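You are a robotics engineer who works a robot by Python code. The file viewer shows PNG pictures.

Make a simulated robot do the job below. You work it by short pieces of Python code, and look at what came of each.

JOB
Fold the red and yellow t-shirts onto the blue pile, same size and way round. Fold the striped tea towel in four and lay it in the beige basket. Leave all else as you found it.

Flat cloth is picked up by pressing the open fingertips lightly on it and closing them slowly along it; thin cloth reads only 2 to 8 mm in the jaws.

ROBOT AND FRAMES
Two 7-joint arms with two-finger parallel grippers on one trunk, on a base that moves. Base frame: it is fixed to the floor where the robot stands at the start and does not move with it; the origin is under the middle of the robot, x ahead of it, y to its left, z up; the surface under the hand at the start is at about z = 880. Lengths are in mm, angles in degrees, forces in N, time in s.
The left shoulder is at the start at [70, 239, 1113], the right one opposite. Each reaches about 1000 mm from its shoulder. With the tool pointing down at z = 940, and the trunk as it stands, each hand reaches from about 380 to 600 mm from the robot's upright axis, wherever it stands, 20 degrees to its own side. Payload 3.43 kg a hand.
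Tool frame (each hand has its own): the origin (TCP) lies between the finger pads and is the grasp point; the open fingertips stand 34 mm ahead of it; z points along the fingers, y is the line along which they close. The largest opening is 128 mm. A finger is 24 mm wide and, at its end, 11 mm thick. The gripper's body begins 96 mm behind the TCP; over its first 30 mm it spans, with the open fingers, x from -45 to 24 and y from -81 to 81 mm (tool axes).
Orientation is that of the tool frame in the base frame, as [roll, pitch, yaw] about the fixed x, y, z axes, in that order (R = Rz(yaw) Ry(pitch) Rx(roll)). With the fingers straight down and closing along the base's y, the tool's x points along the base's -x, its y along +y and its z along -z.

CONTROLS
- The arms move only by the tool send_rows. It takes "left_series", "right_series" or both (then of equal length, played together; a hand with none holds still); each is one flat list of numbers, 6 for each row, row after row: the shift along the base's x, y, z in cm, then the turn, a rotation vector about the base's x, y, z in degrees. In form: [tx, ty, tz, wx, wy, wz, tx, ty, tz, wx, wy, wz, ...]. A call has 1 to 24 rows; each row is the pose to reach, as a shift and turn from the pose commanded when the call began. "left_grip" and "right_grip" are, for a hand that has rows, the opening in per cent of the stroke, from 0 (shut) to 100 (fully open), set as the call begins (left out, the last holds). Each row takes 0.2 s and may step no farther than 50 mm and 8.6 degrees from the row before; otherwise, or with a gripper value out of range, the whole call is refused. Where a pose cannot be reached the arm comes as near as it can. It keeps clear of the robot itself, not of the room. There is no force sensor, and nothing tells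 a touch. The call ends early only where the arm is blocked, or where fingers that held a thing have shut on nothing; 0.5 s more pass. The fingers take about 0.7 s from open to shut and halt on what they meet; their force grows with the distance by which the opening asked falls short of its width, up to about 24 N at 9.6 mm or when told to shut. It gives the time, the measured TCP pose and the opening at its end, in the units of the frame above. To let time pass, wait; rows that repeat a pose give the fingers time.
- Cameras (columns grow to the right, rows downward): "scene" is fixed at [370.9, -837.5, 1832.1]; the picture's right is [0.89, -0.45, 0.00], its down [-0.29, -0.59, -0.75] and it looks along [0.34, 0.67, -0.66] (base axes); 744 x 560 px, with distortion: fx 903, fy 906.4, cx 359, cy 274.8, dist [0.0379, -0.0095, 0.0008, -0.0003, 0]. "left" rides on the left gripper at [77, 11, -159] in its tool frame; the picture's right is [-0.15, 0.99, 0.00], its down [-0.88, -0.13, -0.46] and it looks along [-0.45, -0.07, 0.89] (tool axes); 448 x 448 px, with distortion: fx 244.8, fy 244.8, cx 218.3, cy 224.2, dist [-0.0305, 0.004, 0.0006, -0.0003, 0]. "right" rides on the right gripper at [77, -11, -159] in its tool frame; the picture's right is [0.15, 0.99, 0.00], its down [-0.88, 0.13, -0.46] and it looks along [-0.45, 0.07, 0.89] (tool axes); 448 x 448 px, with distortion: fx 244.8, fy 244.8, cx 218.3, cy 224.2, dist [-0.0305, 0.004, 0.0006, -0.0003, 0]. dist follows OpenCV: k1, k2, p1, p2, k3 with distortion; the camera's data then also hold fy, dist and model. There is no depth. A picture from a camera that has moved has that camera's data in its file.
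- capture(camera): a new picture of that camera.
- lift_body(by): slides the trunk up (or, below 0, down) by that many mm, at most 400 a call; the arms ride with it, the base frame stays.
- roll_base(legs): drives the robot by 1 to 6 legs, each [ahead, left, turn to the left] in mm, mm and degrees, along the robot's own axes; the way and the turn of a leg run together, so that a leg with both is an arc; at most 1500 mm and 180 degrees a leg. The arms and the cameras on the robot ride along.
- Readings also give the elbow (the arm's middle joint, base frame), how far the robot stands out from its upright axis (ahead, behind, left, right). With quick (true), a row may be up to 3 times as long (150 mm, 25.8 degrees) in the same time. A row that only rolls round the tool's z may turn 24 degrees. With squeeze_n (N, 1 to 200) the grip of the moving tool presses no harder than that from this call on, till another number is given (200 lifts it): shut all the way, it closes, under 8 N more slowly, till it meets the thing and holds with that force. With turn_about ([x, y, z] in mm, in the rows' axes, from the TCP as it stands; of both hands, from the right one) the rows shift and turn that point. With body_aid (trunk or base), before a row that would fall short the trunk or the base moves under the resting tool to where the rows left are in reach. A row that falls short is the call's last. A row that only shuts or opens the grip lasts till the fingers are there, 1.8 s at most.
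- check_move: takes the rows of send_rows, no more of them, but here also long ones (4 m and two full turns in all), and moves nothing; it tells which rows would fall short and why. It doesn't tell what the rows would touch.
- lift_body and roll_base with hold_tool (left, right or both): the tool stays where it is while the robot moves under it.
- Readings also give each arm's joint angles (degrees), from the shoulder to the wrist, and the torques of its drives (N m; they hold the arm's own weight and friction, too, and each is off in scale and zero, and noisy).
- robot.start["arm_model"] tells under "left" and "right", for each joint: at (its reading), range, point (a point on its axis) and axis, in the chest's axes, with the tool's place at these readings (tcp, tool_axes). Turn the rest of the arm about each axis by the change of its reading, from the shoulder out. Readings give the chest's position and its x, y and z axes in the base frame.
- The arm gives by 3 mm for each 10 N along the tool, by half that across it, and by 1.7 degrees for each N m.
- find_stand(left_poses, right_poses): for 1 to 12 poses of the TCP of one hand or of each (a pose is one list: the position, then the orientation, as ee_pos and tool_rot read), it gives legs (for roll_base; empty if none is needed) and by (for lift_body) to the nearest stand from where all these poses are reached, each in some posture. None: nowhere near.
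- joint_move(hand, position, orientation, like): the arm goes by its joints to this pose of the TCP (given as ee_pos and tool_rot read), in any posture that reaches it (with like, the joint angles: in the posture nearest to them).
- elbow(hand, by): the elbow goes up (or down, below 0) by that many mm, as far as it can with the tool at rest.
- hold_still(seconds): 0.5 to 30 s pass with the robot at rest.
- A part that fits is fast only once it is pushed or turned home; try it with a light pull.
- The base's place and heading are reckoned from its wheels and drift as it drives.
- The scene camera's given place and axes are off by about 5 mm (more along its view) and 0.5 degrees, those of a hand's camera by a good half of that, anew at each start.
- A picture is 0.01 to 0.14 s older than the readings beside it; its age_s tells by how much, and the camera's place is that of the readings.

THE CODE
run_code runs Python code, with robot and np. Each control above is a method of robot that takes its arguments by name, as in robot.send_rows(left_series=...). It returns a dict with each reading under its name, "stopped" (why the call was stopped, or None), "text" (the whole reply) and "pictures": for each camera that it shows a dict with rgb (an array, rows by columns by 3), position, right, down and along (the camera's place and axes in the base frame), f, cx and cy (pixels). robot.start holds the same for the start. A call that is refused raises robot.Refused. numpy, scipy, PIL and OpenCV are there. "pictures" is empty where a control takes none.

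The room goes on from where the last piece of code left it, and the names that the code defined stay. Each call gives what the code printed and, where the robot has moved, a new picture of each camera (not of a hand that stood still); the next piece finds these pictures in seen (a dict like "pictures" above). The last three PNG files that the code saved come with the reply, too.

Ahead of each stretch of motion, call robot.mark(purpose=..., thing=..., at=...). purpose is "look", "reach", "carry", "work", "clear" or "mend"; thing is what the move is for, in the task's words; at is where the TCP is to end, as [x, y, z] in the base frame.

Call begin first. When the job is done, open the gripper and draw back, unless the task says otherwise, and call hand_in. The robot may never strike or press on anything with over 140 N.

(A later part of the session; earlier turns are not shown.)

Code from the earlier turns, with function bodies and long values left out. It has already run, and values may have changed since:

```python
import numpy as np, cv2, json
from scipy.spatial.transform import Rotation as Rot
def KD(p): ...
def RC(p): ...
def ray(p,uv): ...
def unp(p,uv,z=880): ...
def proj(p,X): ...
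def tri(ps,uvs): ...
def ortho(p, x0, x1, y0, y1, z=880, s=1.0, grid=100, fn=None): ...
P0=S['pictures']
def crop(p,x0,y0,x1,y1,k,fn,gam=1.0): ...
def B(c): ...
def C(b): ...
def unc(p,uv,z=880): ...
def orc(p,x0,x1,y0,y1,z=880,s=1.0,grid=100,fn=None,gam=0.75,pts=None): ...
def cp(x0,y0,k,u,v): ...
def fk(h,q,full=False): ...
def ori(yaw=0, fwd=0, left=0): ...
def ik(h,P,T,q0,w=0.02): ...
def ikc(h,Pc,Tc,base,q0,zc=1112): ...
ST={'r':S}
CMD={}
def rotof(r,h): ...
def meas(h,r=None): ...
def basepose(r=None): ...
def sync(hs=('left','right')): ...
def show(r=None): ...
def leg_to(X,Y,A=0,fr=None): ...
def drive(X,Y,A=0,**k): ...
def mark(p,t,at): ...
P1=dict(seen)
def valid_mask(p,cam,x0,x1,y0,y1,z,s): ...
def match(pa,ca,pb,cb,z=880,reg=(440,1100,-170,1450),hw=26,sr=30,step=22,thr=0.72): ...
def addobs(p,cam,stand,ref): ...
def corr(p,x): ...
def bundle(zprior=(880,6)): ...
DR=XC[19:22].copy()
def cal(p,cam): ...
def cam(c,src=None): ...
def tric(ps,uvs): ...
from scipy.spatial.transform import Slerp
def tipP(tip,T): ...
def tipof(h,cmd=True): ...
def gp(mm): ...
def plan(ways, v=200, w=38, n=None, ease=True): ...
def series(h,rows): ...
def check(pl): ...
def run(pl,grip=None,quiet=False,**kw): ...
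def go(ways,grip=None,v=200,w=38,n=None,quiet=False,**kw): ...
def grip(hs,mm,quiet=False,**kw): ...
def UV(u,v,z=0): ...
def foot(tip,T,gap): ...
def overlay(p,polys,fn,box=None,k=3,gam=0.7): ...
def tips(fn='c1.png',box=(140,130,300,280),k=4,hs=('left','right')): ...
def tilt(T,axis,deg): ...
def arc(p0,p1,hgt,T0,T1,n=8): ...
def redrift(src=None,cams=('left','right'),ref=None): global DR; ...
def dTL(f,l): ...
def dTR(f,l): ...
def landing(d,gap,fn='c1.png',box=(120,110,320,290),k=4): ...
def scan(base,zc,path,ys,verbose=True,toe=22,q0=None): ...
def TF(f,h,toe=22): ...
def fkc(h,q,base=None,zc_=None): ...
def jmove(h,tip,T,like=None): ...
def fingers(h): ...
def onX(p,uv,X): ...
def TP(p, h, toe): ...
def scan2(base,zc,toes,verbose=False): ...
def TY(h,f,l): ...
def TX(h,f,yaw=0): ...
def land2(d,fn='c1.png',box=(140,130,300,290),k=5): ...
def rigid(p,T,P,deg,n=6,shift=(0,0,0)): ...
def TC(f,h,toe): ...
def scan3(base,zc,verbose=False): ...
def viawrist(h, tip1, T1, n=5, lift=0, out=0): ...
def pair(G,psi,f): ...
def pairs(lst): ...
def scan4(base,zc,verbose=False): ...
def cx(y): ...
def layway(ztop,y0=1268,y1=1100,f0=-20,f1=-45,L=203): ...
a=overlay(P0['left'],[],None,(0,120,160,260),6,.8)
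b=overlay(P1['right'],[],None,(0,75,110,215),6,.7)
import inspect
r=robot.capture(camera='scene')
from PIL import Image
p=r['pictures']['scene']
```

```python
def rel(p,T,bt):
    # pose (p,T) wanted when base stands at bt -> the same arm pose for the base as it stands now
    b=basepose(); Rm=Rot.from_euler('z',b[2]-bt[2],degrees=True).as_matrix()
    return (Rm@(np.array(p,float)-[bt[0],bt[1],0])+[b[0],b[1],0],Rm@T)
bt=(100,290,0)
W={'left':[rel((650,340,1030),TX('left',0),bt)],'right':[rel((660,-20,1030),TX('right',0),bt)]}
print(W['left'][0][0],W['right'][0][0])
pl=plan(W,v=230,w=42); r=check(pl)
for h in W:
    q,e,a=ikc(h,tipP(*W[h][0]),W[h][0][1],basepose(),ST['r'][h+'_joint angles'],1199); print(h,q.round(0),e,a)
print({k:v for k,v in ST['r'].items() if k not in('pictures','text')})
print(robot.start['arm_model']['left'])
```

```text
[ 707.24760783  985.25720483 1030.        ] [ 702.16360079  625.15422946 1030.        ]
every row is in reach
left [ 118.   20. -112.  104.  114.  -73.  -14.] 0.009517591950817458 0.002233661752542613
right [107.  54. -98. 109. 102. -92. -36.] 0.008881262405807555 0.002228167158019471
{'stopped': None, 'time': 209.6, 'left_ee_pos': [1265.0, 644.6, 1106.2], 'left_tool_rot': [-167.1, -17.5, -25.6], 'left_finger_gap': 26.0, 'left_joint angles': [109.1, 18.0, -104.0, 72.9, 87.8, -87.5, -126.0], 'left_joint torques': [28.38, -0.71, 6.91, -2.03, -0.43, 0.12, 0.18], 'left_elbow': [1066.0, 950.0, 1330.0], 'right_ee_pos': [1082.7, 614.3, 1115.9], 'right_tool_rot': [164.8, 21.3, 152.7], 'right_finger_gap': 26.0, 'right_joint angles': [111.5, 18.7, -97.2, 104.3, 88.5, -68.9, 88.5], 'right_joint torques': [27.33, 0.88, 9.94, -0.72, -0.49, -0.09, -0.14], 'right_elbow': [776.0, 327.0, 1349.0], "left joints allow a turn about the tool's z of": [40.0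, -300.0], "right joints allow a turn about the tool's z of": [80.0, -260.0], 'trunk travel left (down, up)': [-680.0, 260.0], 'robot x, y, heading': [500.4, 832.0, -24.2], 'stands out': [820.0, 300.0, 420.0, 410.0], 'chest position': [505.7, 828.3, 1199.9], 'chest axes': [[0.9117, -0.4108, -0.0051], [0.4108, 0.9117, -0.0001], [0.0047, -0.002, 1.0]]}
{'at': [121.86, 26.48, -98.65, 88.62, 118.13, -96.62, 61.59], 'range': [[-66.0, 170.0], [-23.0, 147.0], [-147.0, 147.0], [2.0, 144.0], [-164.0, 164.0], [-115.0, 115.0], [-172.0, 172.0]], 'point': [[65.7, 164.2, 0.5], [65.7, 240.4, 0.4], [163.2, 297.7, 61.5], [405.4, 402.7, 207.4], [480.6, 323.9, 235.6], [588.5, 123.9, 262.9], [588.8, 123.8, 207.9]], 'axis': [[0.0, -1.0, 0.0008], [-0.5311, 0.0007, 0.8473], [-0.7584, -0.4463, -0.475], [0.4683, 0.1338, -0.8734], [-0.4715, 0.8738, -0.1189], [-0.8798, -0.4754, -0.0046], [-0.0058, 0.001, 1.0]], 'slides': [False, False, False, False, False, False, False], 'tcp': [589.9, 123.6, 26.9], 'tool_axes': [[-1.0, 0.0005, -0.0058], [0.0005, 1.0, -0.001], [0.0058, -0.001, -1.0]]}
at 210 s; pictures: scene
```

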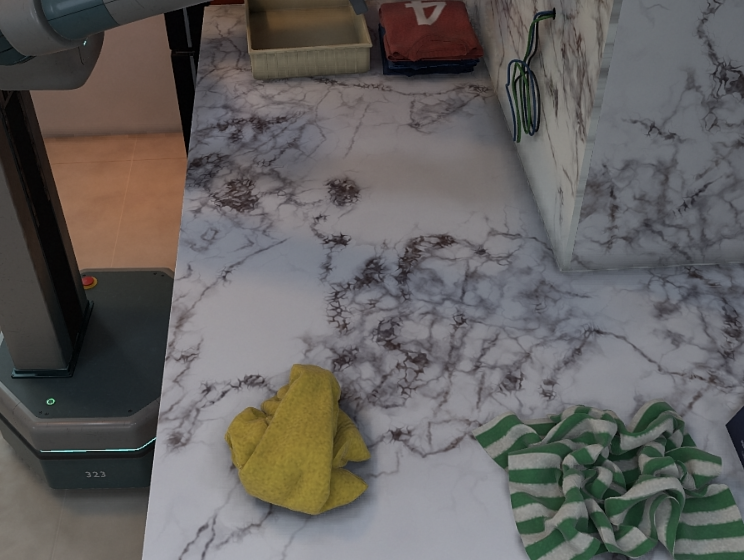

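```python
mark('reach','yellow t-shirt',(660,-20,1064))
run(pl,grip=90,squeeze_n=200)
drive(*bt)
```

```text
t 212.9 stopped None base [155.7 958.4  -2.4] chest z 1198.9
  left [ 707.1  984.2 1063.4] zdir [-0.01  0.   -1.  ] ydir [ 1.   -0.04 -0.01] gap 90.1 q [110, 23, -100, 105, 107, -83, -10] err [-0.2 -1.1 -0.6]
  right [ 702.3  624.7 1063.9] zdir [-0. -0. -1.] ydir [-1.    0.04  0.  ] gap 90.4 q [108, 54, -98, 109, 102, -92, -35] err [ 0.2 -0.5 -0.1]
t 217.1 stopped None base [ 95.6 288.7  -0.8] chest z 1198.9
  left [ 644.2  330.3 1064.3] zdir [-0.01  0.   -1.  ] ydir [ 1.   -0.01 -0.01] gap 90.1 q [110, 23, -100, 105, 107, -84, -10] err [0. 0. 0.]
  right [ 649.6  -29.7 1063.6] zdir [-0.  0. -1.] ydir [-1.    0.01  0.  ] gap 90.4 q [108, 54, -98, 109, 102, -92, -35] err [0. 0. 0.]
at 217 s; pictures: scene, right, left
```

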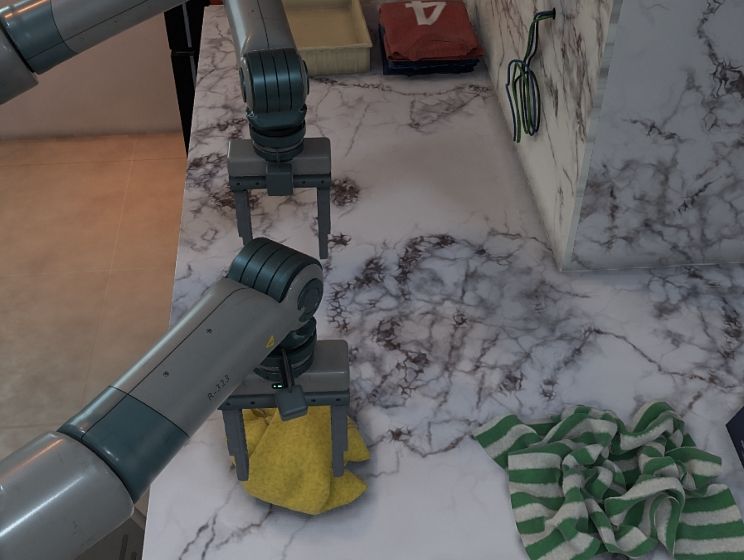

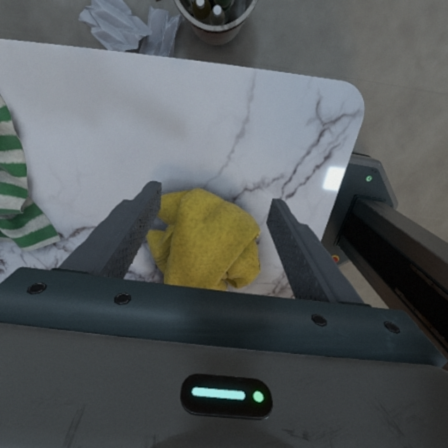

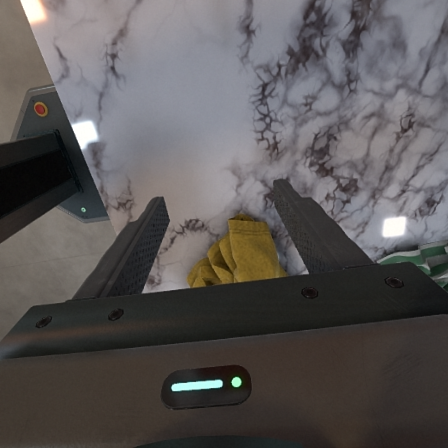

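```python
redrift()
crop(seen['left'],180,200,300,295,9,'c1.png',0.6)
crop(seen['right'],135,175,275,300,8,'c2.png',0.7)
a=orc(cal(P0['left'],'left'),500,800,-50,300,z=905,s=3,gam=0.7)
b=orc(cal(P1['right'],'right'),500,800,-50,300,z=905,s=3,gam=0.6,grid=0)
crop(P0['left'],0,130,160,250,8,'c3.png',0.7)
```

```text
n 190 extra drift [ 4.42 -7.8  -0.11] median [ 3.6 -8. ]
DR [  0.78 -18.26  -1.5 ]
at 217 s; pictures: c1.png, c2.png, c3.png
```

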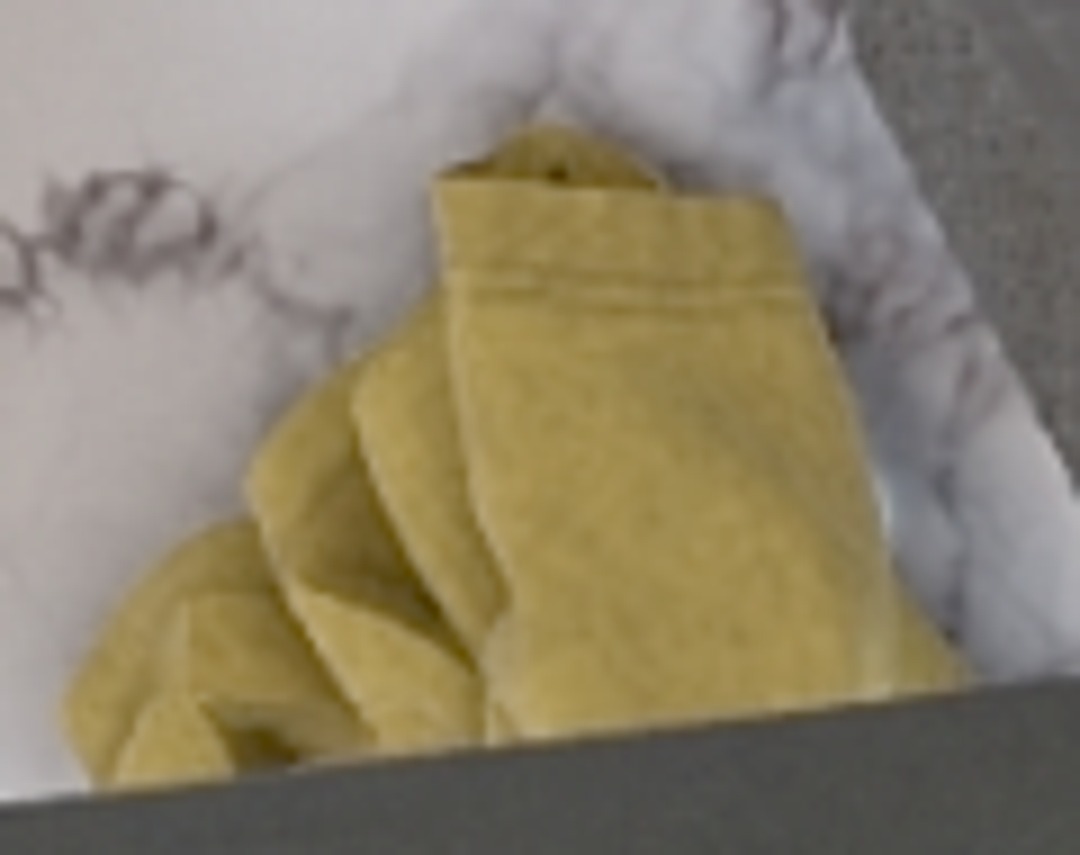

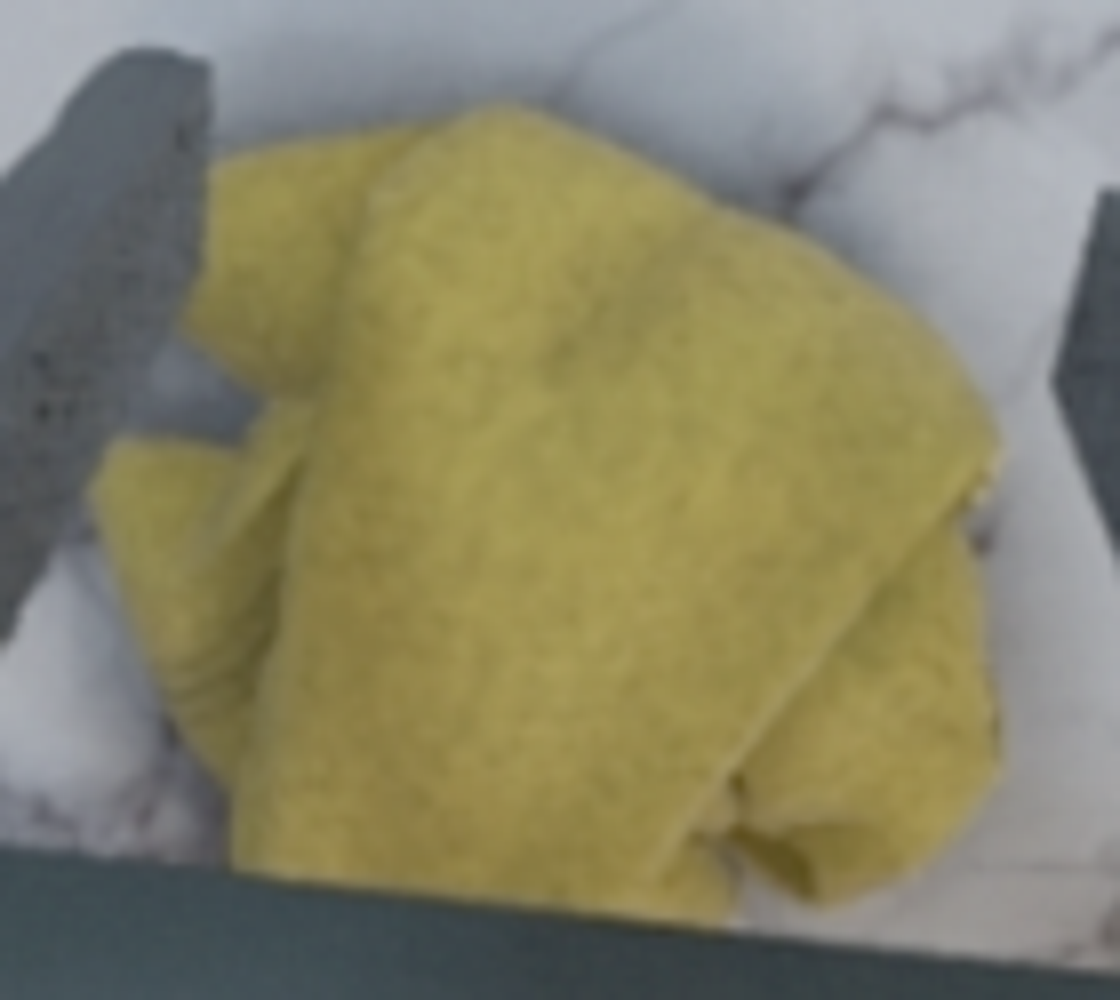

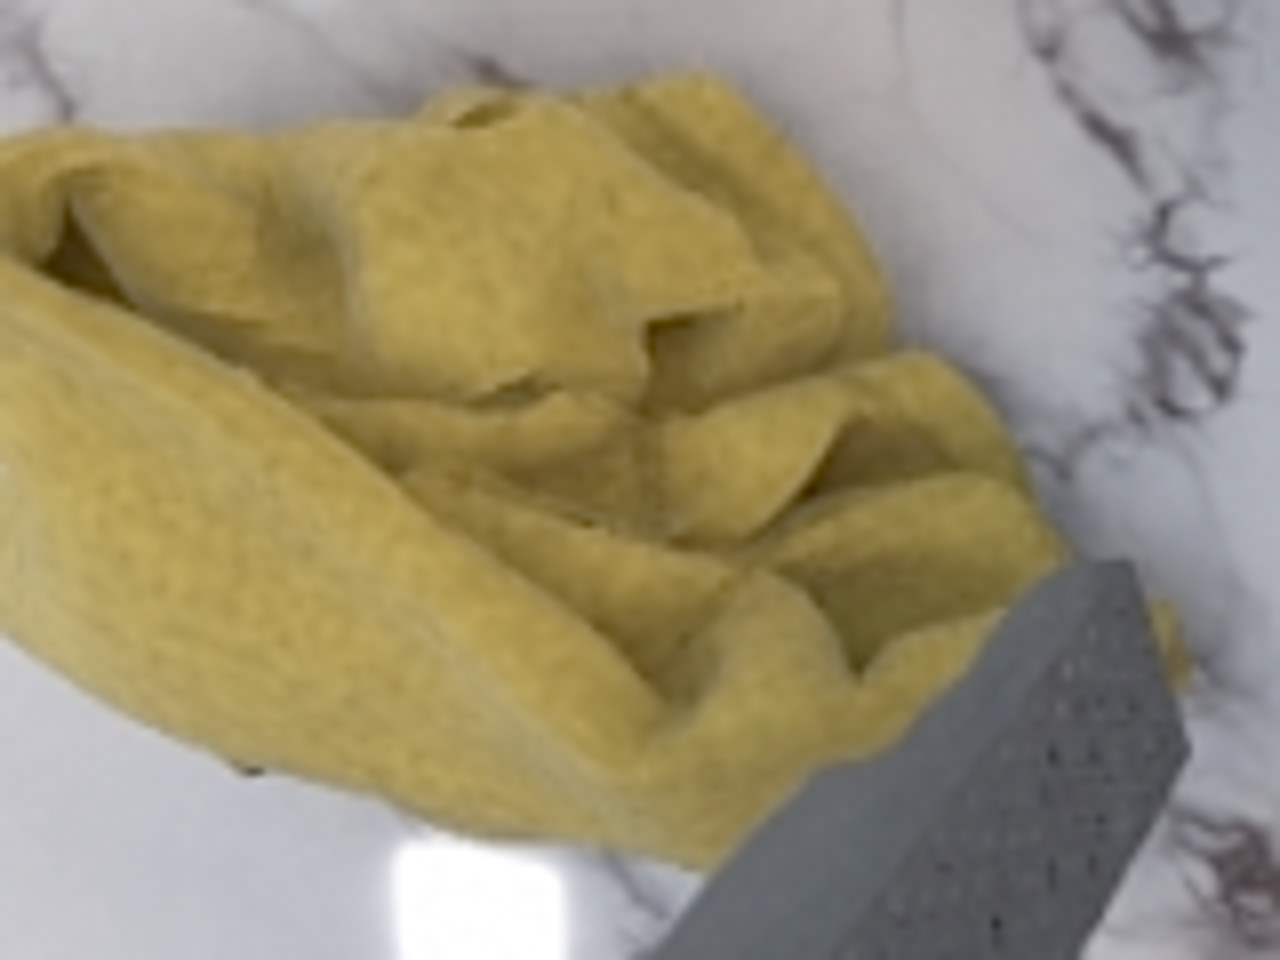

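```python
def old(q,D=None):
    D=DR if D is None else D
    q=dict(q); Rd=Rot.from_euler('z',-D[2],degrees=True).as_matrix(); c0=np.array([700,750,0.])
    q['position']=B(Rd@(C(q['position'])-c0-[D[0],D[1],0])+c0)
    for k in('right','down','along'): q[k]=Rd@np.array(q[k])
    return q
R1=old(cal(P1['right'],'right')); L=cam('left'); S=cal(p,'scene')
print(tric([L,R1],[cp(180,200,9,435,180),(89.3,162.3)]))
print(tric([L,R1],[cp(180,200,9,780,200),(83.3,194)]))
print(tric([L,R1],[cp(180,200,9,555,125),(93,177)]))
print(tric([L,S],[cp(180,200,9,435,180),cp(205,345,6,535,118)]))
R=cam('right')
print(tric([R,S],[cp(135,175,8,90,490),cp(205,345,6,995,665)]))
print(tric([R,S],[cp(135,175,8,505,103),cp(205,345,6,660,1020)]))
print(tric([R,S],[cp(135,175,8,1000,450),cp(205,345,6,205,765)]))
crop(P1['right'],0,80,110,215,8,'c1.png',0.6)
```

```text
(array([641.5, 252.9, 900.2]), [array([-0.2, -1. ]), array([-1.1, -0.1])])
(array([696.8, 239.8, 899. ]), [array([-0.2, -1.1]), array([-1.2,  0. ])])
(array([661.9, 261.2, 905.9]), [array([-0.1, -0.5]), array([-0.5, -0. ])])
(array([642.9, 250.3, 898.5]), [array([ 1. , -0.2]), array([-1.,  0.])])
(array([742.8,  95.5, 888. ]), [array([ 0.5, -0.7]), array([ 0.5, -0.9])])
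(array([669.4,   2.6, 900.2]), [array([ 0.7, -0.1]), array([ 0.7, -0.2])])
(array([581.6,  37. , 942.8]), [array([1., 1.]), array([1.2, 1. ])])
at 217 s; pictures: c1.png
```

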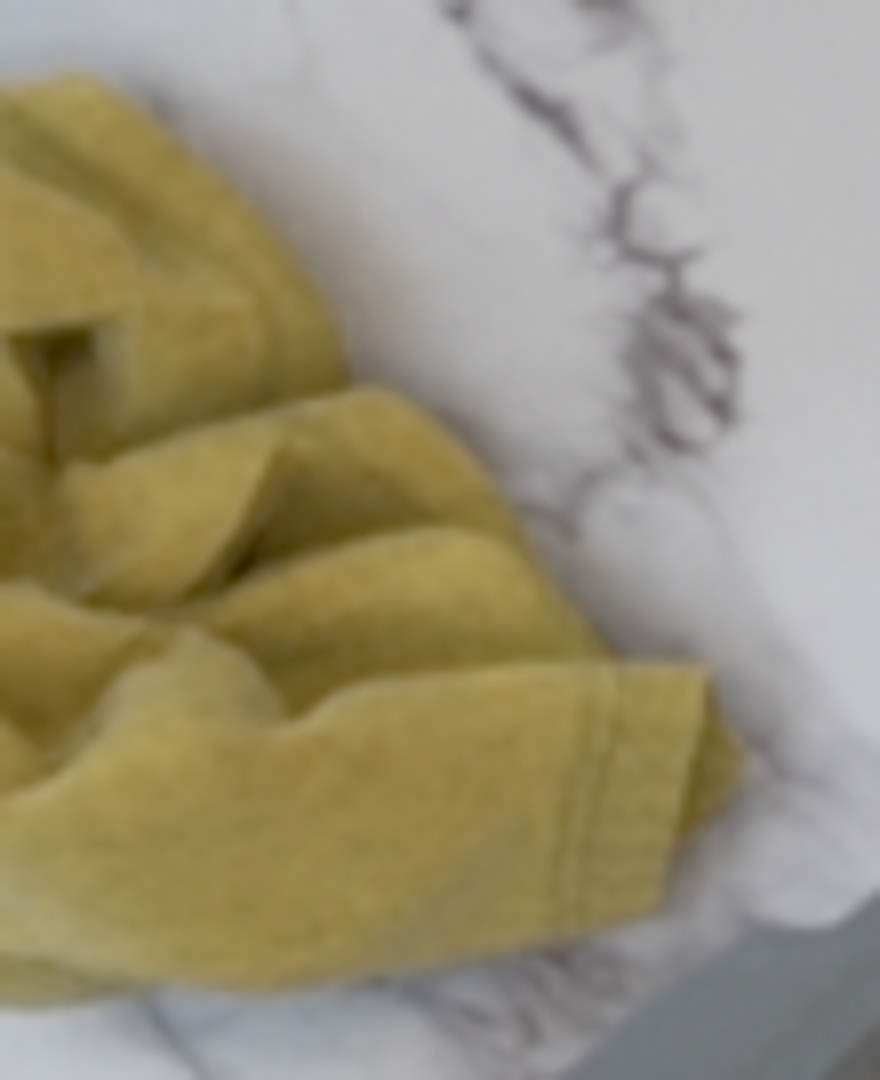

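```python
TA=TX('left',3,yaw=-10)
print(TA.round(2))
tA=np.array([654,237,889.])
mark('reach','yellow t-shirt hem corner',tipP(tA,TA))
go({'left':[(tA+[0,4,45],TA)]},grip=44,v=160)
```

```text
[[ 0.17  0.98  0.05]
 [ 0.98 -0.17  0.  ]
 [ 0.01  0.05 -1.  ]]
t 218.6 stopped None base [ 95.6 288.7  -0.7] chest z 1198.8
  left [652.2 242.5 967.8] zdir [ 0.05 -0.   -1.  ] ydir [ 0.98 -0.17  0.05] gap 44.0 q [102, 11, -104, 100, 96, -76, -12] err [-0.1  1.5 -0.2]
  right [ 649.7  -28.4 1063.9] zdir [-0. -0. -1.] ydir [-1.    0.01  0.  ] gap 90.4 q [108, 54, -98, 110, 102, -92, -35] err [0.1 1.2 0.3]
at 219 s; pictures: scene, left
```

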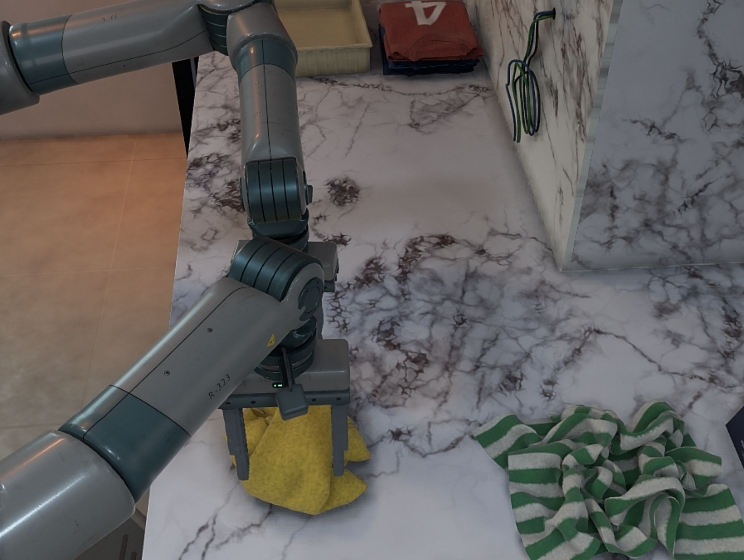

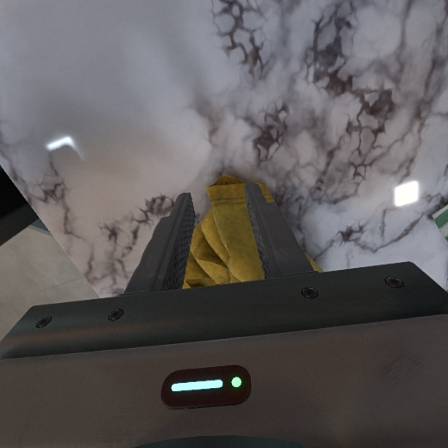

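```python
land2({'left':(tA+[0,0,8],TA,44)},box=(120,120,320,300),k=6)
L2=cam('left')
```

```text
at 219 s; pictures: c1.png
```

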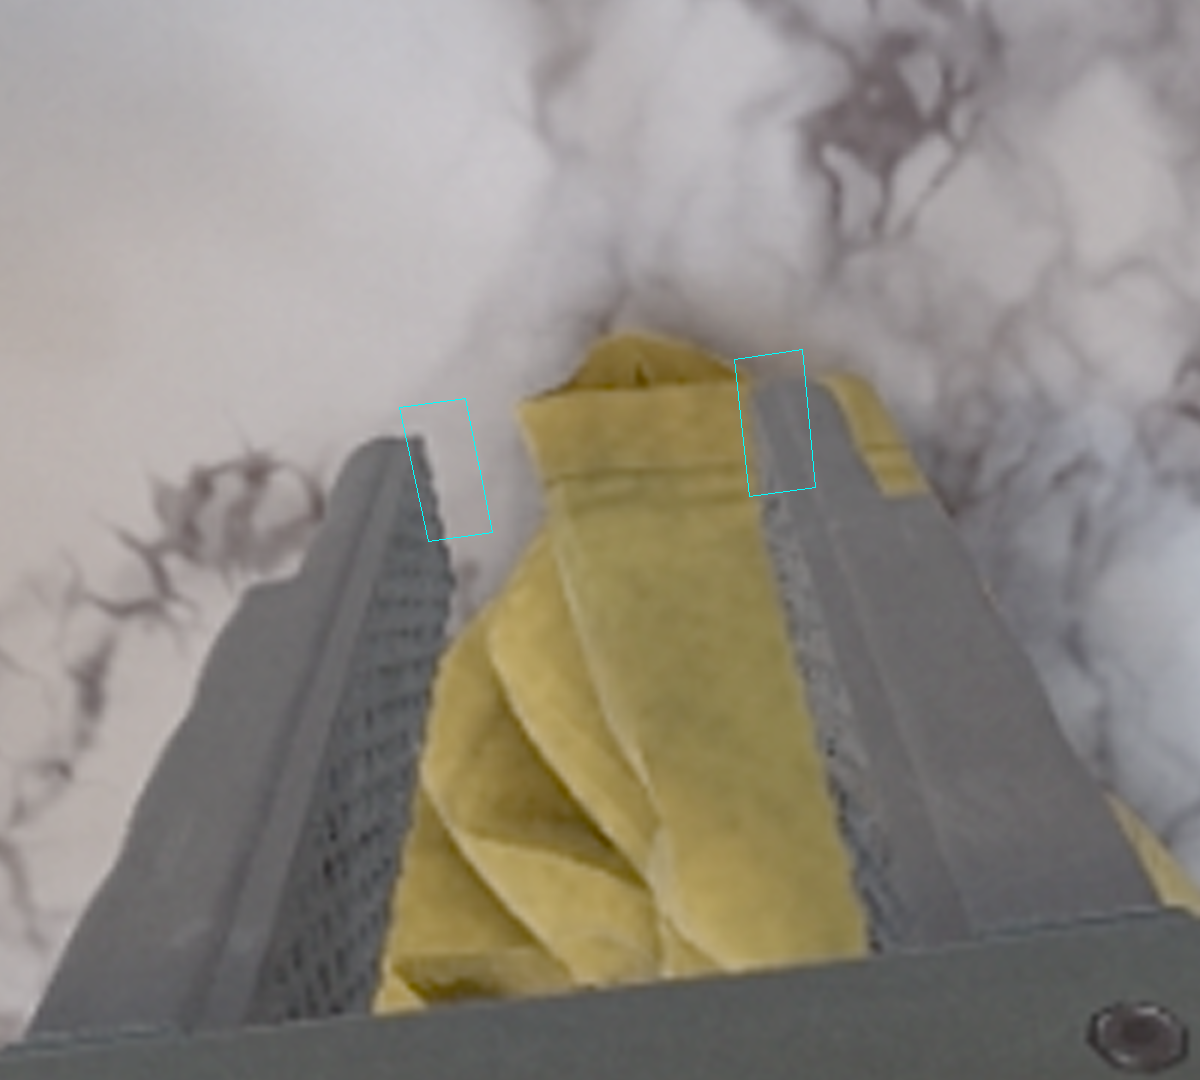

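```python
for a,b in [((435,180),(518,400)),((780,200),(865,377)),((555,125),(635,332)),((558,175),(640,372)),((445,280),(545,482)),((490,620),(655,850))]:
    print(tric([L,L2],[cp(180,200,9,*a),cp(120,120,6,*b)]))
print(tric([L,L2,R1],[cp(180,200,9,435,180),cp(120,120,6,518,400),cp(0,80,8,712,668)]))
print(tric([L,L2,R1],[cp(180,200,9,555,125),cp(120,120,6,635,332),cp(0,80,8,745,765)]))
print(tric([L,L2,R1],[cp(180,200,9,780,200),cp(120,120,6,865,377),cp(0,80,8,660,905)]))
```

```text
(array([641.9, 249.1, 895.5]), [array([ 0.3, -0.2]), array([-0.4,  0.3])])
(array([699.1, 229.6, 883.2]), [array([0.1, 0. ]), array([-0.1,  0. ])])
(array([663.1, 250.4, 883.9]), [array([ 0.5, -0.1]), array([-0.6,  0.3])])
(array([662.1, 247.6, 897.4]), [array([ 0.4, -0.1]), array([-0.5,  0.3])])
(array([642.4, 240.3, 913.5]), [array([ 0.8, -0.5]), array([-1.1,  0.9])])
(array([637.9, 160.2, 899.1]), [array([-0.2,  0.5]), array([ 0.3, -0.8])])
(array([642.4, 251.6, 899.8]), [array([ 0.6, -0.4]), array([-0.7, -0.8]), array([-1.1, -0.5])])
(array([663.4, 254. , 892.3]), [array([ 0.8, -0.1]), array([-0.9, -1. ]), array([-0.8, -0.5])])
(array([698.5, 233.1, 889.1]), [array([ 0.2, -0.2]), array([-0.1, -1.2]), array([-1.1, -0.4])])
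at 219 s; pictures: none, as the robot has not moved
```

```python
TA=TX('left',-2,yaw=-10); tA=np.array([655,237,888.5])
go({'left':[(tA,TA)]},grip=38,v=90)
grip(['left'],0,squeeze_n=16)
```

```text
t 219.6 stopped None base [ 95.6 288.7  -0.7] chest z 1198.8
  left [656.3 238.2 922.1] zdir [-0.04 -0.   -1.  ] ydir [ 0.98 -0.17 -0.04] gap 38.0 q [96, 10, -104, 95, 97, -76, -16] err [ 0.1  1.2 -0.4]
  right [ 649.9  -28.7 1063.7] zdir [-0. -0. -1.] ydir [-1.    0.01  0.  ] gap 90.4 q [108, 54, -98, 110, 102, -92, -35] err [0.4 1.  0.1]
t 221.6 stopped None base [ 95.6 288.7  -0.7] chest z 1198.8
  left [656.5 237.8 922.7] zdir [-0.04  0.   -1.  ] ydir [ 0.98 -0.17 -0.04] gap 2.9 q [96, 10, -104, 94, 97, -76, -16] err [0.3 0.8 0.2]
  right [ 649.7  -28.8 1063.8] zdir [-0. -0. -1.] ydir [-1.    0.01  0.  ] gap 90.4 q [108, 54, -98, 109, 102, -92, -35] err [0.2 0.9 0.2]
at 222 s; pictures: scene, left
```

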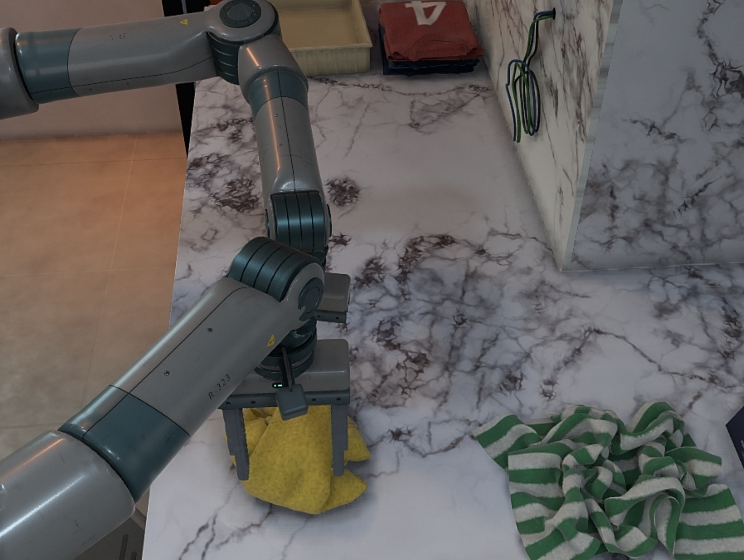

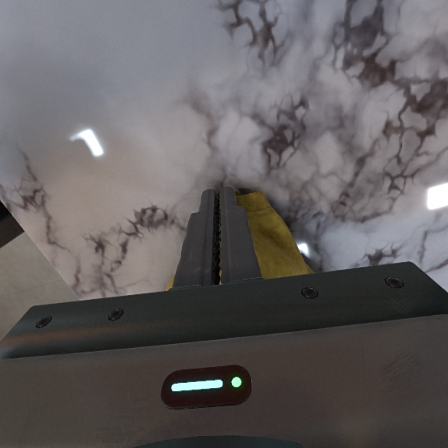

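```python
tips(box=(140,130,320,300),k=6,hs=('left',))
```

```text
at 222 s; pictures: c1.png
```

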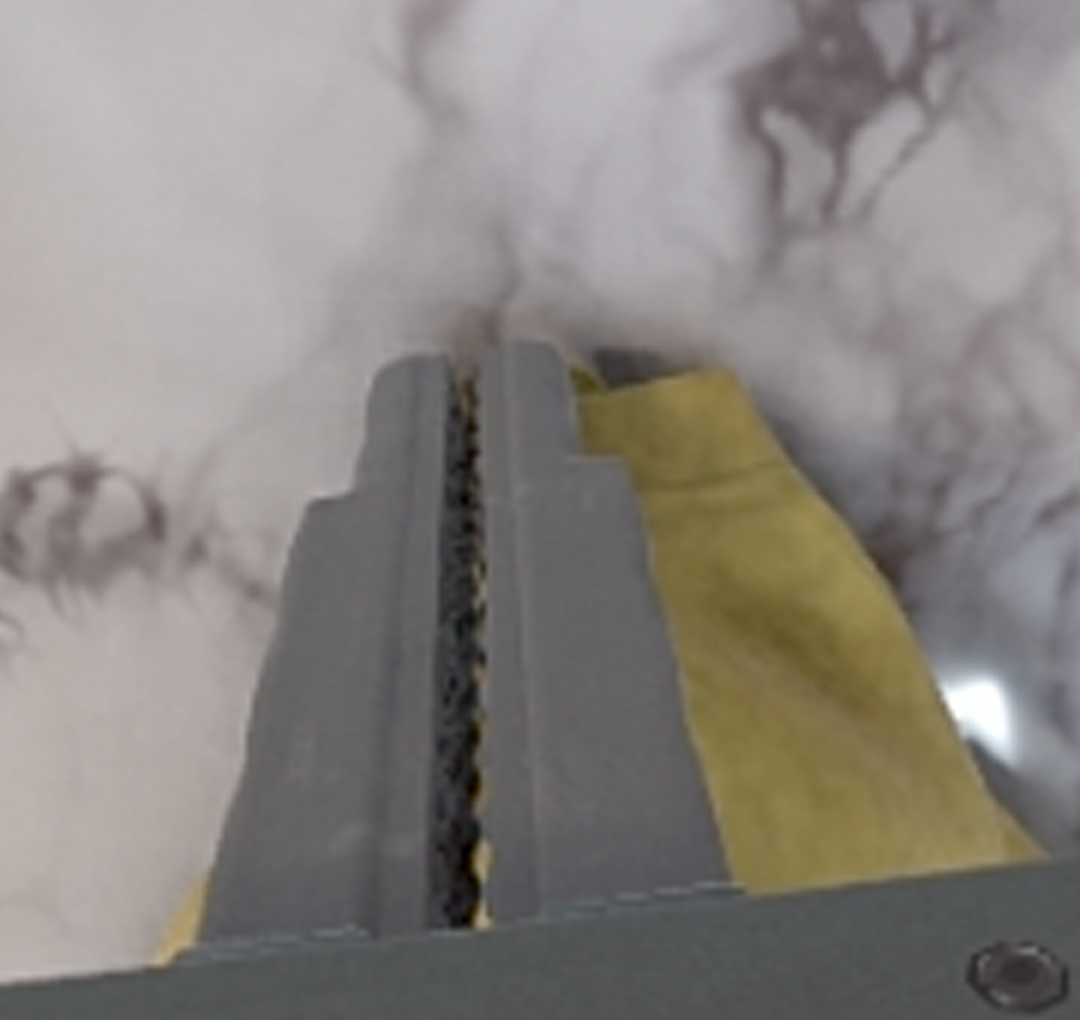

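```python
def aim(h,d,upv=(0,0,1)):
    # tool z along d, camera (tool +x) toward upv
    z=np.array(d,float); z/=np.linalg.norm(z); x=np.array(upv,float); x=x-z*(x@z); x/=np.linalg.norm(x); return np.c_[x,np.cross(z,x),z]
TL=tilt(TX('left',10),[1,0,0],-55); tL=np.array([690,330,1540.])
TR=aim('right',(250,480,-200),(0,-0.3,1)); tR=np.array([555,70,1215.])
b=basepose()
for h,t,T in [('left',tL,TL),('right',tR,TR)]:
    q,e,a=ikc(h,tipP(t,T),T,b,ST['r'][h+'_joint angles'],1399); print(h,q.round(0),round(e,1),round(a,1),fkc(h,q,b,1399)[2][3].round(0))
```

```text
left [108.  42. -69.  98. 123. -66. -20.] 0.0 0.0 [ 489.  791. 1515.]
right [ 120.   84. -144.  141.   70.   -3. -169.] 24.0 4.6 [ 229. -375. 1411.]
at 222 s; pictures: none, as the robot has not moved
```

```python
tL=np.array([750,330,1530.])
def trk(h,ways,zc,b=None,q=None,n=6,start=None,verb=True):
    b=basepose() if b is None else b; q=np.array(ST['r'][h+'_joint angles'] if q is None else q,float)
    p0,T0=start or (tipof(h),CMD[h][1]); worst=0
    for p1,T1 in ways:
        sl=Slerp([0,1],Rot.from_matrix(np.array([T0,T1])))
        for i in range(1,n+1):
            T=sl(i/n).as_matrix(); q,e,a=ikc(h,tipP(p0+(np.array(p1)-p0)*i/n,T),T,b,q,zc); worst=max(worst,e+5*a)
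        if verb: print(h,np.round(p1),q.round(0),round(e,1),round(a,1),'elbow',fkc(h,q,b,zc)[2][3].round(0))
        p0,T0=np.array(p1,float),T1
    return q,worst
for yaw,dn,t in [(15,20,(660,50,1210)),(25,20,(625,60,1210)),(20,30,(650,90,1180))]:
    TR=tilt(tilt(TX('right',0),[1,0,0],90-dn),[0,0,1],-yaw)
    trk('right',[(t,TR)],1399,start=(tipof('right')+[0,0,200],CMD['right'][1]))
trk('left',[(tL,TL)],1399,start=(tipof('left')+[0,0,200],CMD['left'][1]))
```

```text
right [ 660   50 1210] [ 72.  74. -84. 109. 151. -41. -80.] 0.0 0.0 elbow [ 302. -355. 1358.]
right [ 625   60 1210] [ 73.  81. -89. 123. 144. -23. -71.] 0.0 0.0 elbow [ 254. -370. 1373.]
right [ 650   90 1180] [ 78.  72. -90. 119. 123. -31. -50.] 0.0 0.0 elbow [ 319. -350. 1368.]
left [ 750.  330. 1530.] [107.  38. -72.  87. 124. -67. -29.] 0.0 0.0 elbow [ 509.  766. 1512.]
at 222 s; pictures: none, as the robot has not moved
```

```python
TR=tilt(tilt(TX('right',0),[1,0,0],62),[0,0,1],-20); tR=np.array([650,60,1200.])
mark('work','yellow t-shirt: lift by the hem corner to let it fall open',tipP(tL,TL))
go({'left':[(tA+[3,0,40],TA)]},grip=0,v=120,squeeze_n=200)
r=robot.lift_body(by=200); ST['r']=r; sync(); show()
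pl=plan({'left':[(tL,TL)],'right':[(tR,TR)]},v=190,w=36); r=check(pl)
if 'every row' in r['text']: run(pl,grip={'right':60})
```

```text
t 222.6 stopped None base [ 95.6 288.7  -0.7] chest z 1198.6
  left [659.4 237.9 962.3] zdir [-0.04  0.   -1.  ] ydir [ 0.98 -0.17 -0.04] gap 2.6 q [100, 10, -103, 94, 101, -79, -17] err [ 0.2  0.9 -0.2]
  right [ 649.9  -28.8 1063.8] zdir [-0. -0. -1.] ydir [-1.    0.01  0.  ] gap 90.4 q [108, 54, -98, 109, 102, -92, -35] err [0.3 0.9 0.2]
t 225.6 stopped None base [ 95.6 288.7  -0.7] chest z 1397.9
  left [ 659.8  237.5 1161.6] zdir [-0.04  0.   -1.  ] ydir [ 0.98 -0.17 -0.04] gap 2.6 q [100, 10, -103, 94, 101, -78, -17] err [0. 0. 0.]
  right [ 650.3  -29.6 1262.8] zdir [-0.  0. -1.] ydir [-1.    0.01  0.  ] gap 90.4 q [108, 54, -99, 110, 102, -92, -35] err [0. 0. 0.]
every row is in reach
t 229.5 stopped None base [ 95.6 288.7  -0.7] chest z 1399.1
  left [ 742.8  358.6 1549.6] zdir [ 0.18 -0.8  -0.57] ydir [0.98 0.15 0.1 ] gap 2.6 q [108, 39, -72, 88, 124, -67, -29] err [-1.3  1.1  0.4]
  right [ 639.    33.2 1216.7] zdir [ 0.3   0.83 -0.47] ydir [-0.94  0.34  0.  ] gap 60.4 q [78, 75, -87, 118, 131, -34, -56] err [-0.8  1.4  0.7]
at 230 s; pictures: scene, right, left
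```

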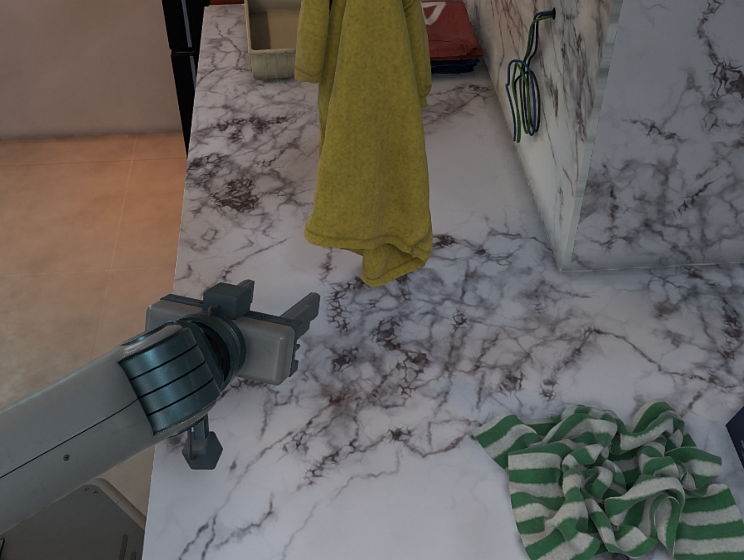

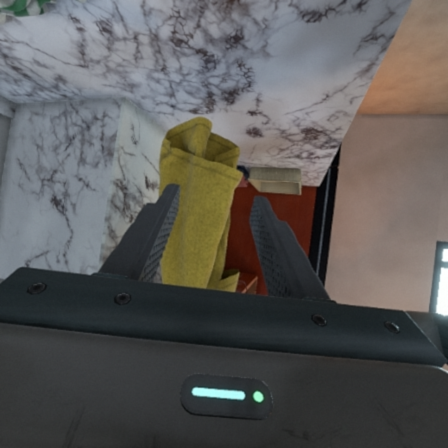

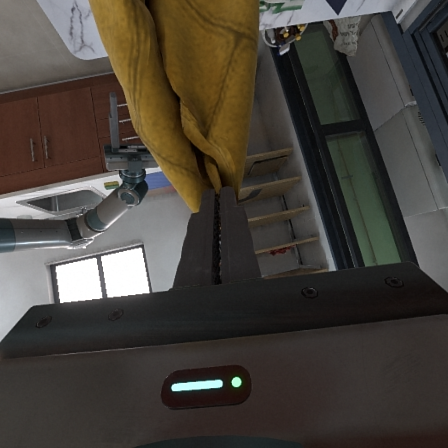

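```python
crop(seen['scene'],260,0,470,310,4.5,'c1.png',0.75)
a=seen['right']['rgb'][100:310,130:290][::-1,::-1]; Image.fromarray(((a/255.)**.7*255).astype(np.uint8)).resize((160*6,210*6),Image.BICUBIC).save('c2.png')
a=seen['left']['rgb'][0:240,70:290][::-1,::-1]; Image.fromarray(((a/255.)**.6*255).astype(np.uint8)).resize((220*5,240*5),Image.BICUBIC).save('c3.png')
H1={k:cam(k) for k in seen}
```

```text
at 230 s; pictures: c1.png, c2.png, c3.png
```

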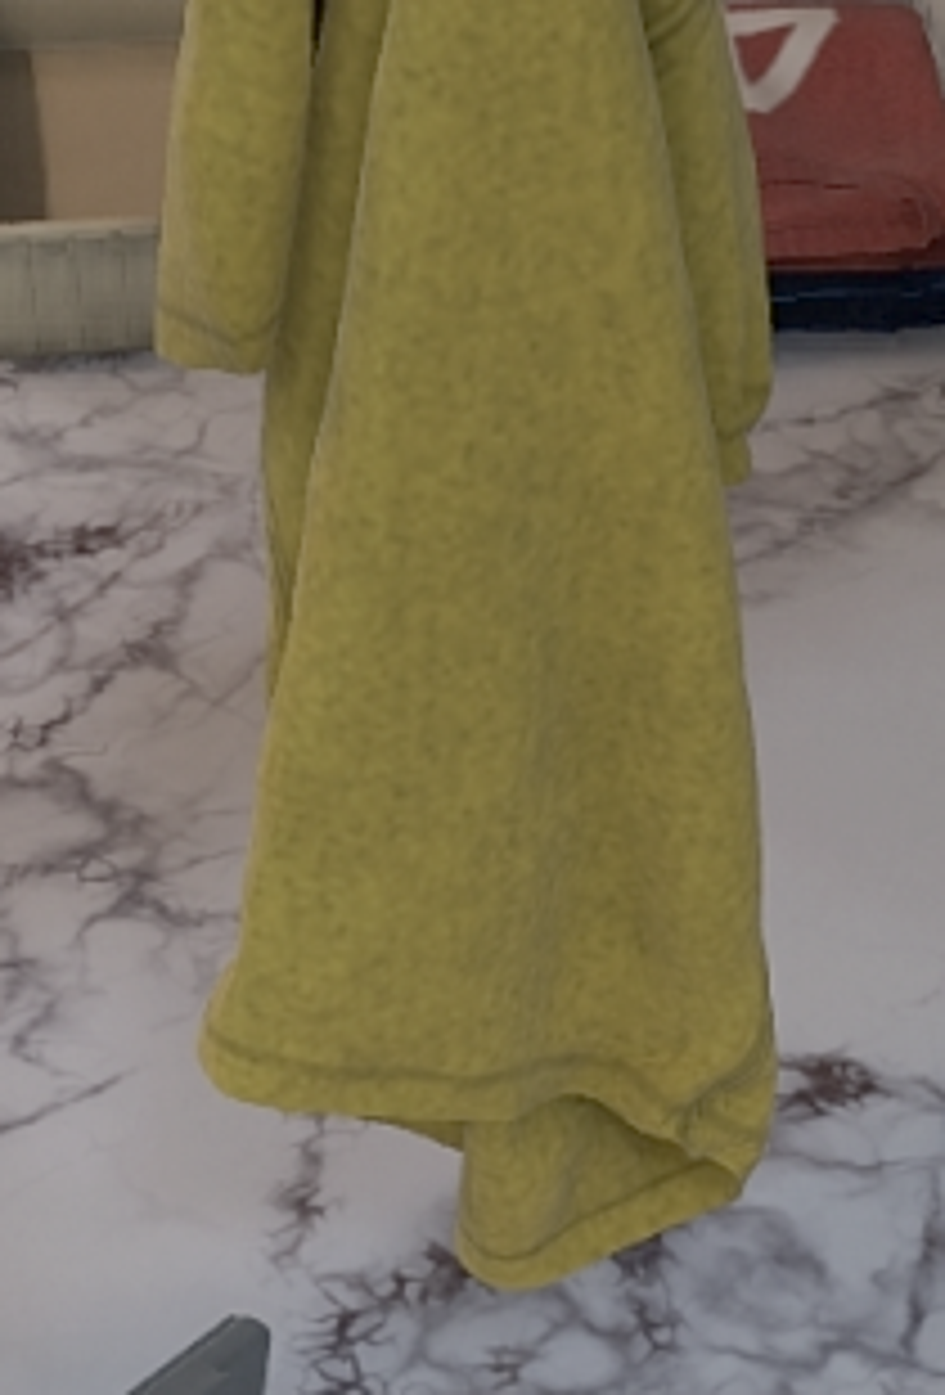

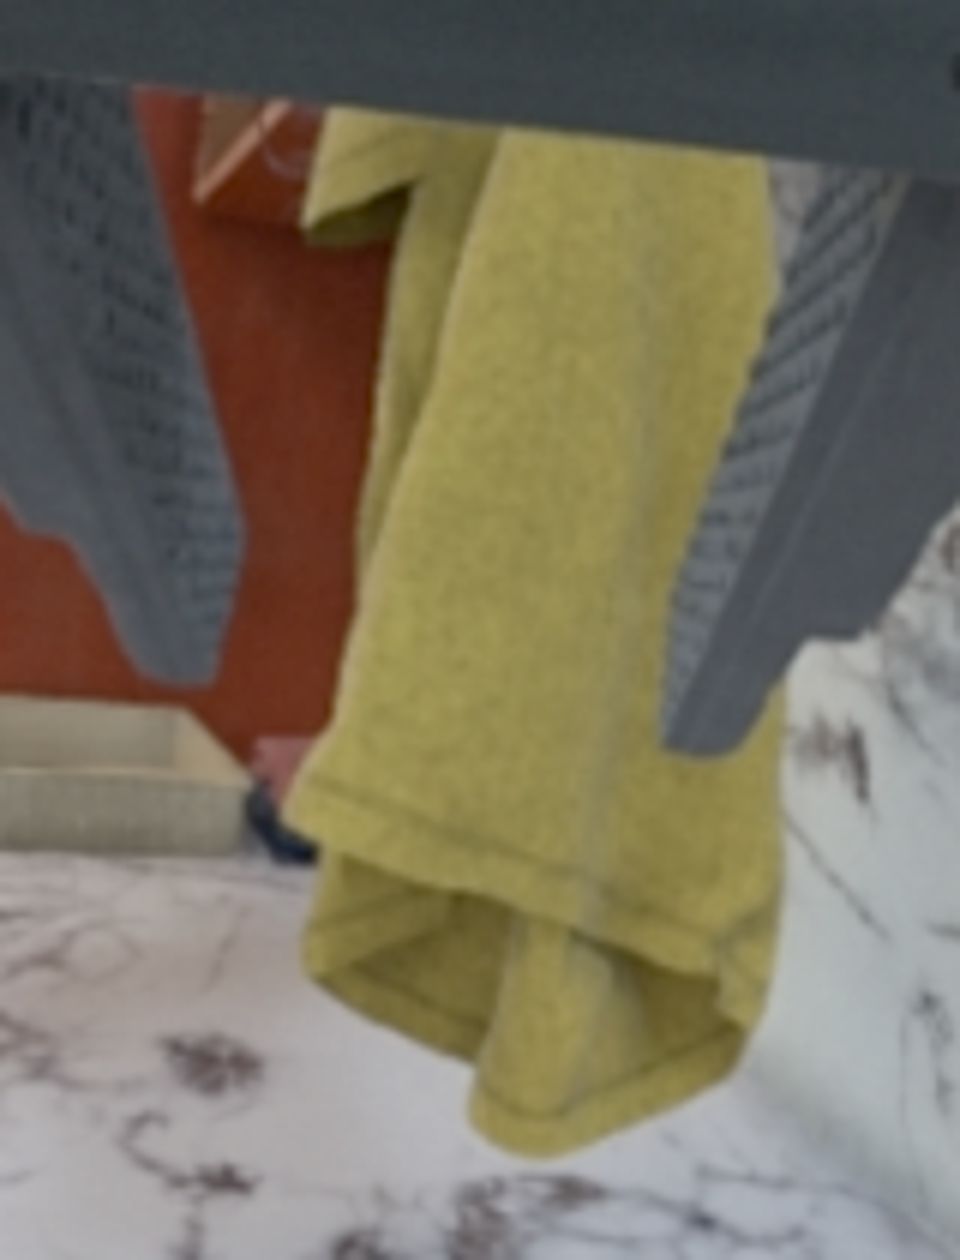

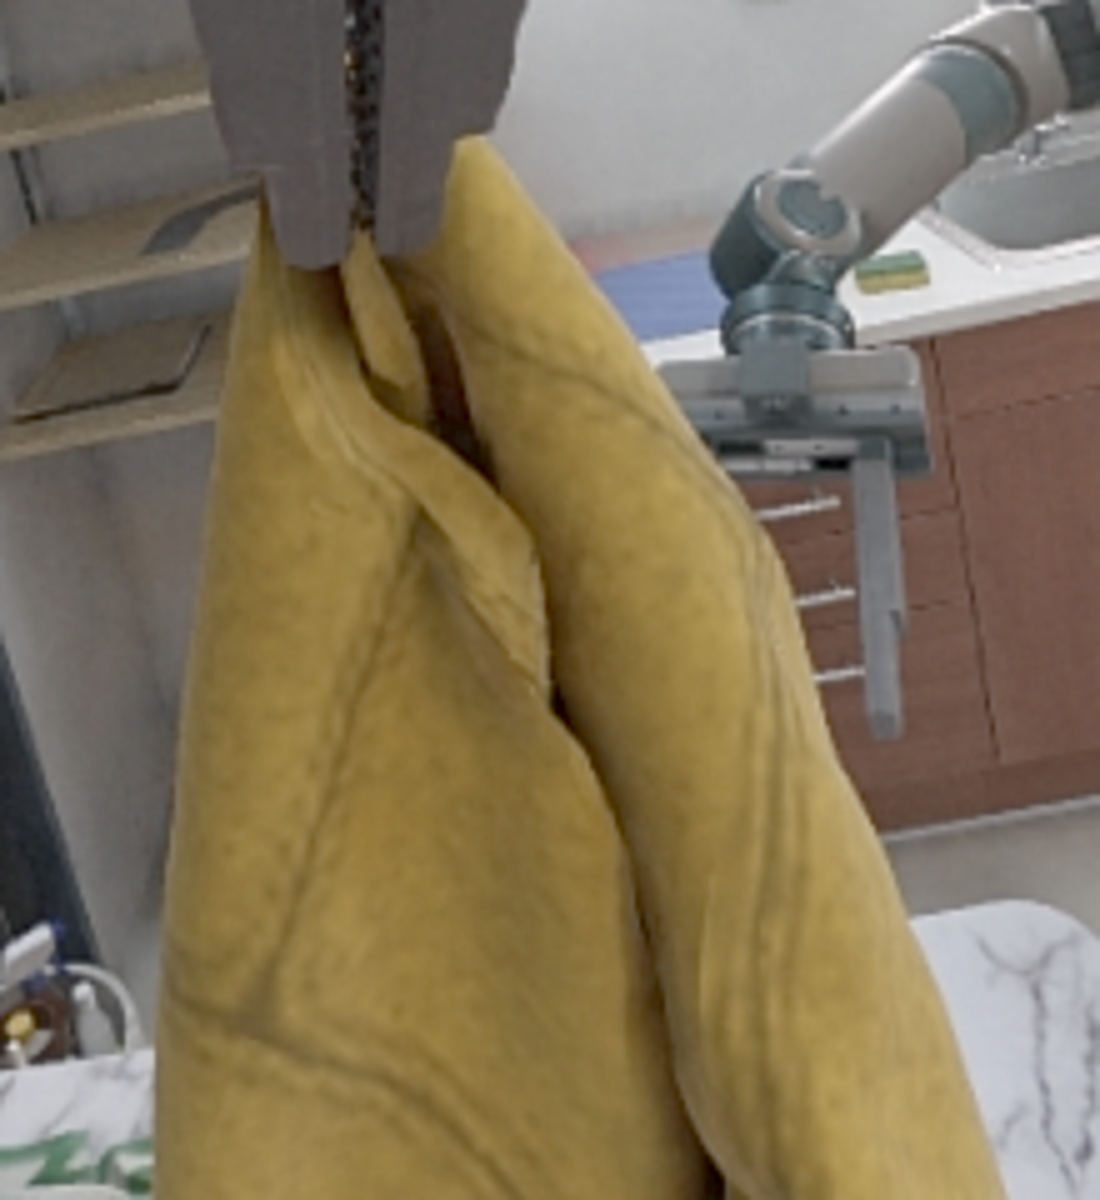

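```python
def rp(x0,y0,x1,y1,k,u,v): return (x1-(u+.5)/k-.5,y1-(v+.5)/k-.5)
S=H1['scene'];R=H1['right'];L=H1['left']
sc=lambda u,v:cp(260,0,4.5,u,v); rr=lambda u,v:rp(130,100,290,310,6,u,v); ll=lambda u,v:rp(70,0,290,240,5,u,v)
for n,a,b in [('hem near',(200,1060),(283,820)),('hem low',(520,1290),(540,1158)),('hem seam',(690,1150),(720,975)),('hem far',(745,1195),(748,1040)),('cuff',(160,350),(303,228)),('cuff2',(262,372),(410,185))]:
    print(n,tric([S,R],[sc(*a),rr(*b)]))
print('cam',C(L['position']))
def onY(p,uv,Y):
    o=C(p['position']); d=C(p['position']+ray(p,uv)*100)-o if np.ndim(ray(p,uv))==1 else None
    return o+d*(Y-o[1])/d[1]
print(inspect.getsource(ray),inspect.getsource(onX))
for n,a in [('collar jn',(410,510)),('far shoulder',(265,1015)),('peak',(470,140)),('near seam0',(470,330)),('near1',(760,540)),('near2',(780,1100)),('band',(550,700))]:
    print(n,[onY(L,ll(*a),Y).round(0) for Y in (330,360,390)])
for uv in [(303,0),(330,0),(420,0),(432,90)]: print(uv,onY(S,uv,330).round(0))
```

```text
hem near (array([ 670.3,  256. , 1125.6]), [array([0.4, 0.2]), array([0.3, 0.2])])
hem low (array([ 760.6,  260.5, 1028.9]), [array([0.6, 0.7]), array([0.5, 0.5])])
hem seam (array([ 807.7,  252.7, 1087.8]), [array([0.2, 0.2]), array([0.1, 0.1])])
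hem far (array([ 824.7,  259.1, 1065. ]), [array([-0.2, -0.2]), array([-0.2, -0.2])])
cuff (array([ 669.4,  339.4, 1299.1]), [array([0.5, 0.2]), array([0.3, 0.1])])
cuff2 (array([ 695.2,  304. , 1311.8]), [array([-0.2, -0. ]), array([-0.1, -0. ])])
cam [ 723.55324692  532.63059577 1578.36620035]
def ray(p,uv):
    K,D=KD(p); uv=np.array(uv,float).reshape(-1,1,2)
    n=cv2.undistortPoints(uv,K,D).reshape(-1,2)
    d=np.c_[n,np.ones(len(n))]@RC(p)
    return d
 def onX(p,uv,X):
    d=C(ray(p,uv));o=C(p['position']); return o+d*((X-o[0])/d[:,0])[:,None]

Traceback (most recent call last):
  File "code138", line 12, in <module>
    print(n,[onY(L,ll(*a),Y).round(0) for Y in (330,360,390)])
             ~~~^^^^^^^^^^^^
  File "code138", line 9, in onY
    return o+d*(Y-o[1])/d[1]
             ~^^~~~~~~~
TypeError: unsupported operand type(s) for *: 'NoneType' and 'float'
at 230 s; pictures: none, as the robot has not moved
```

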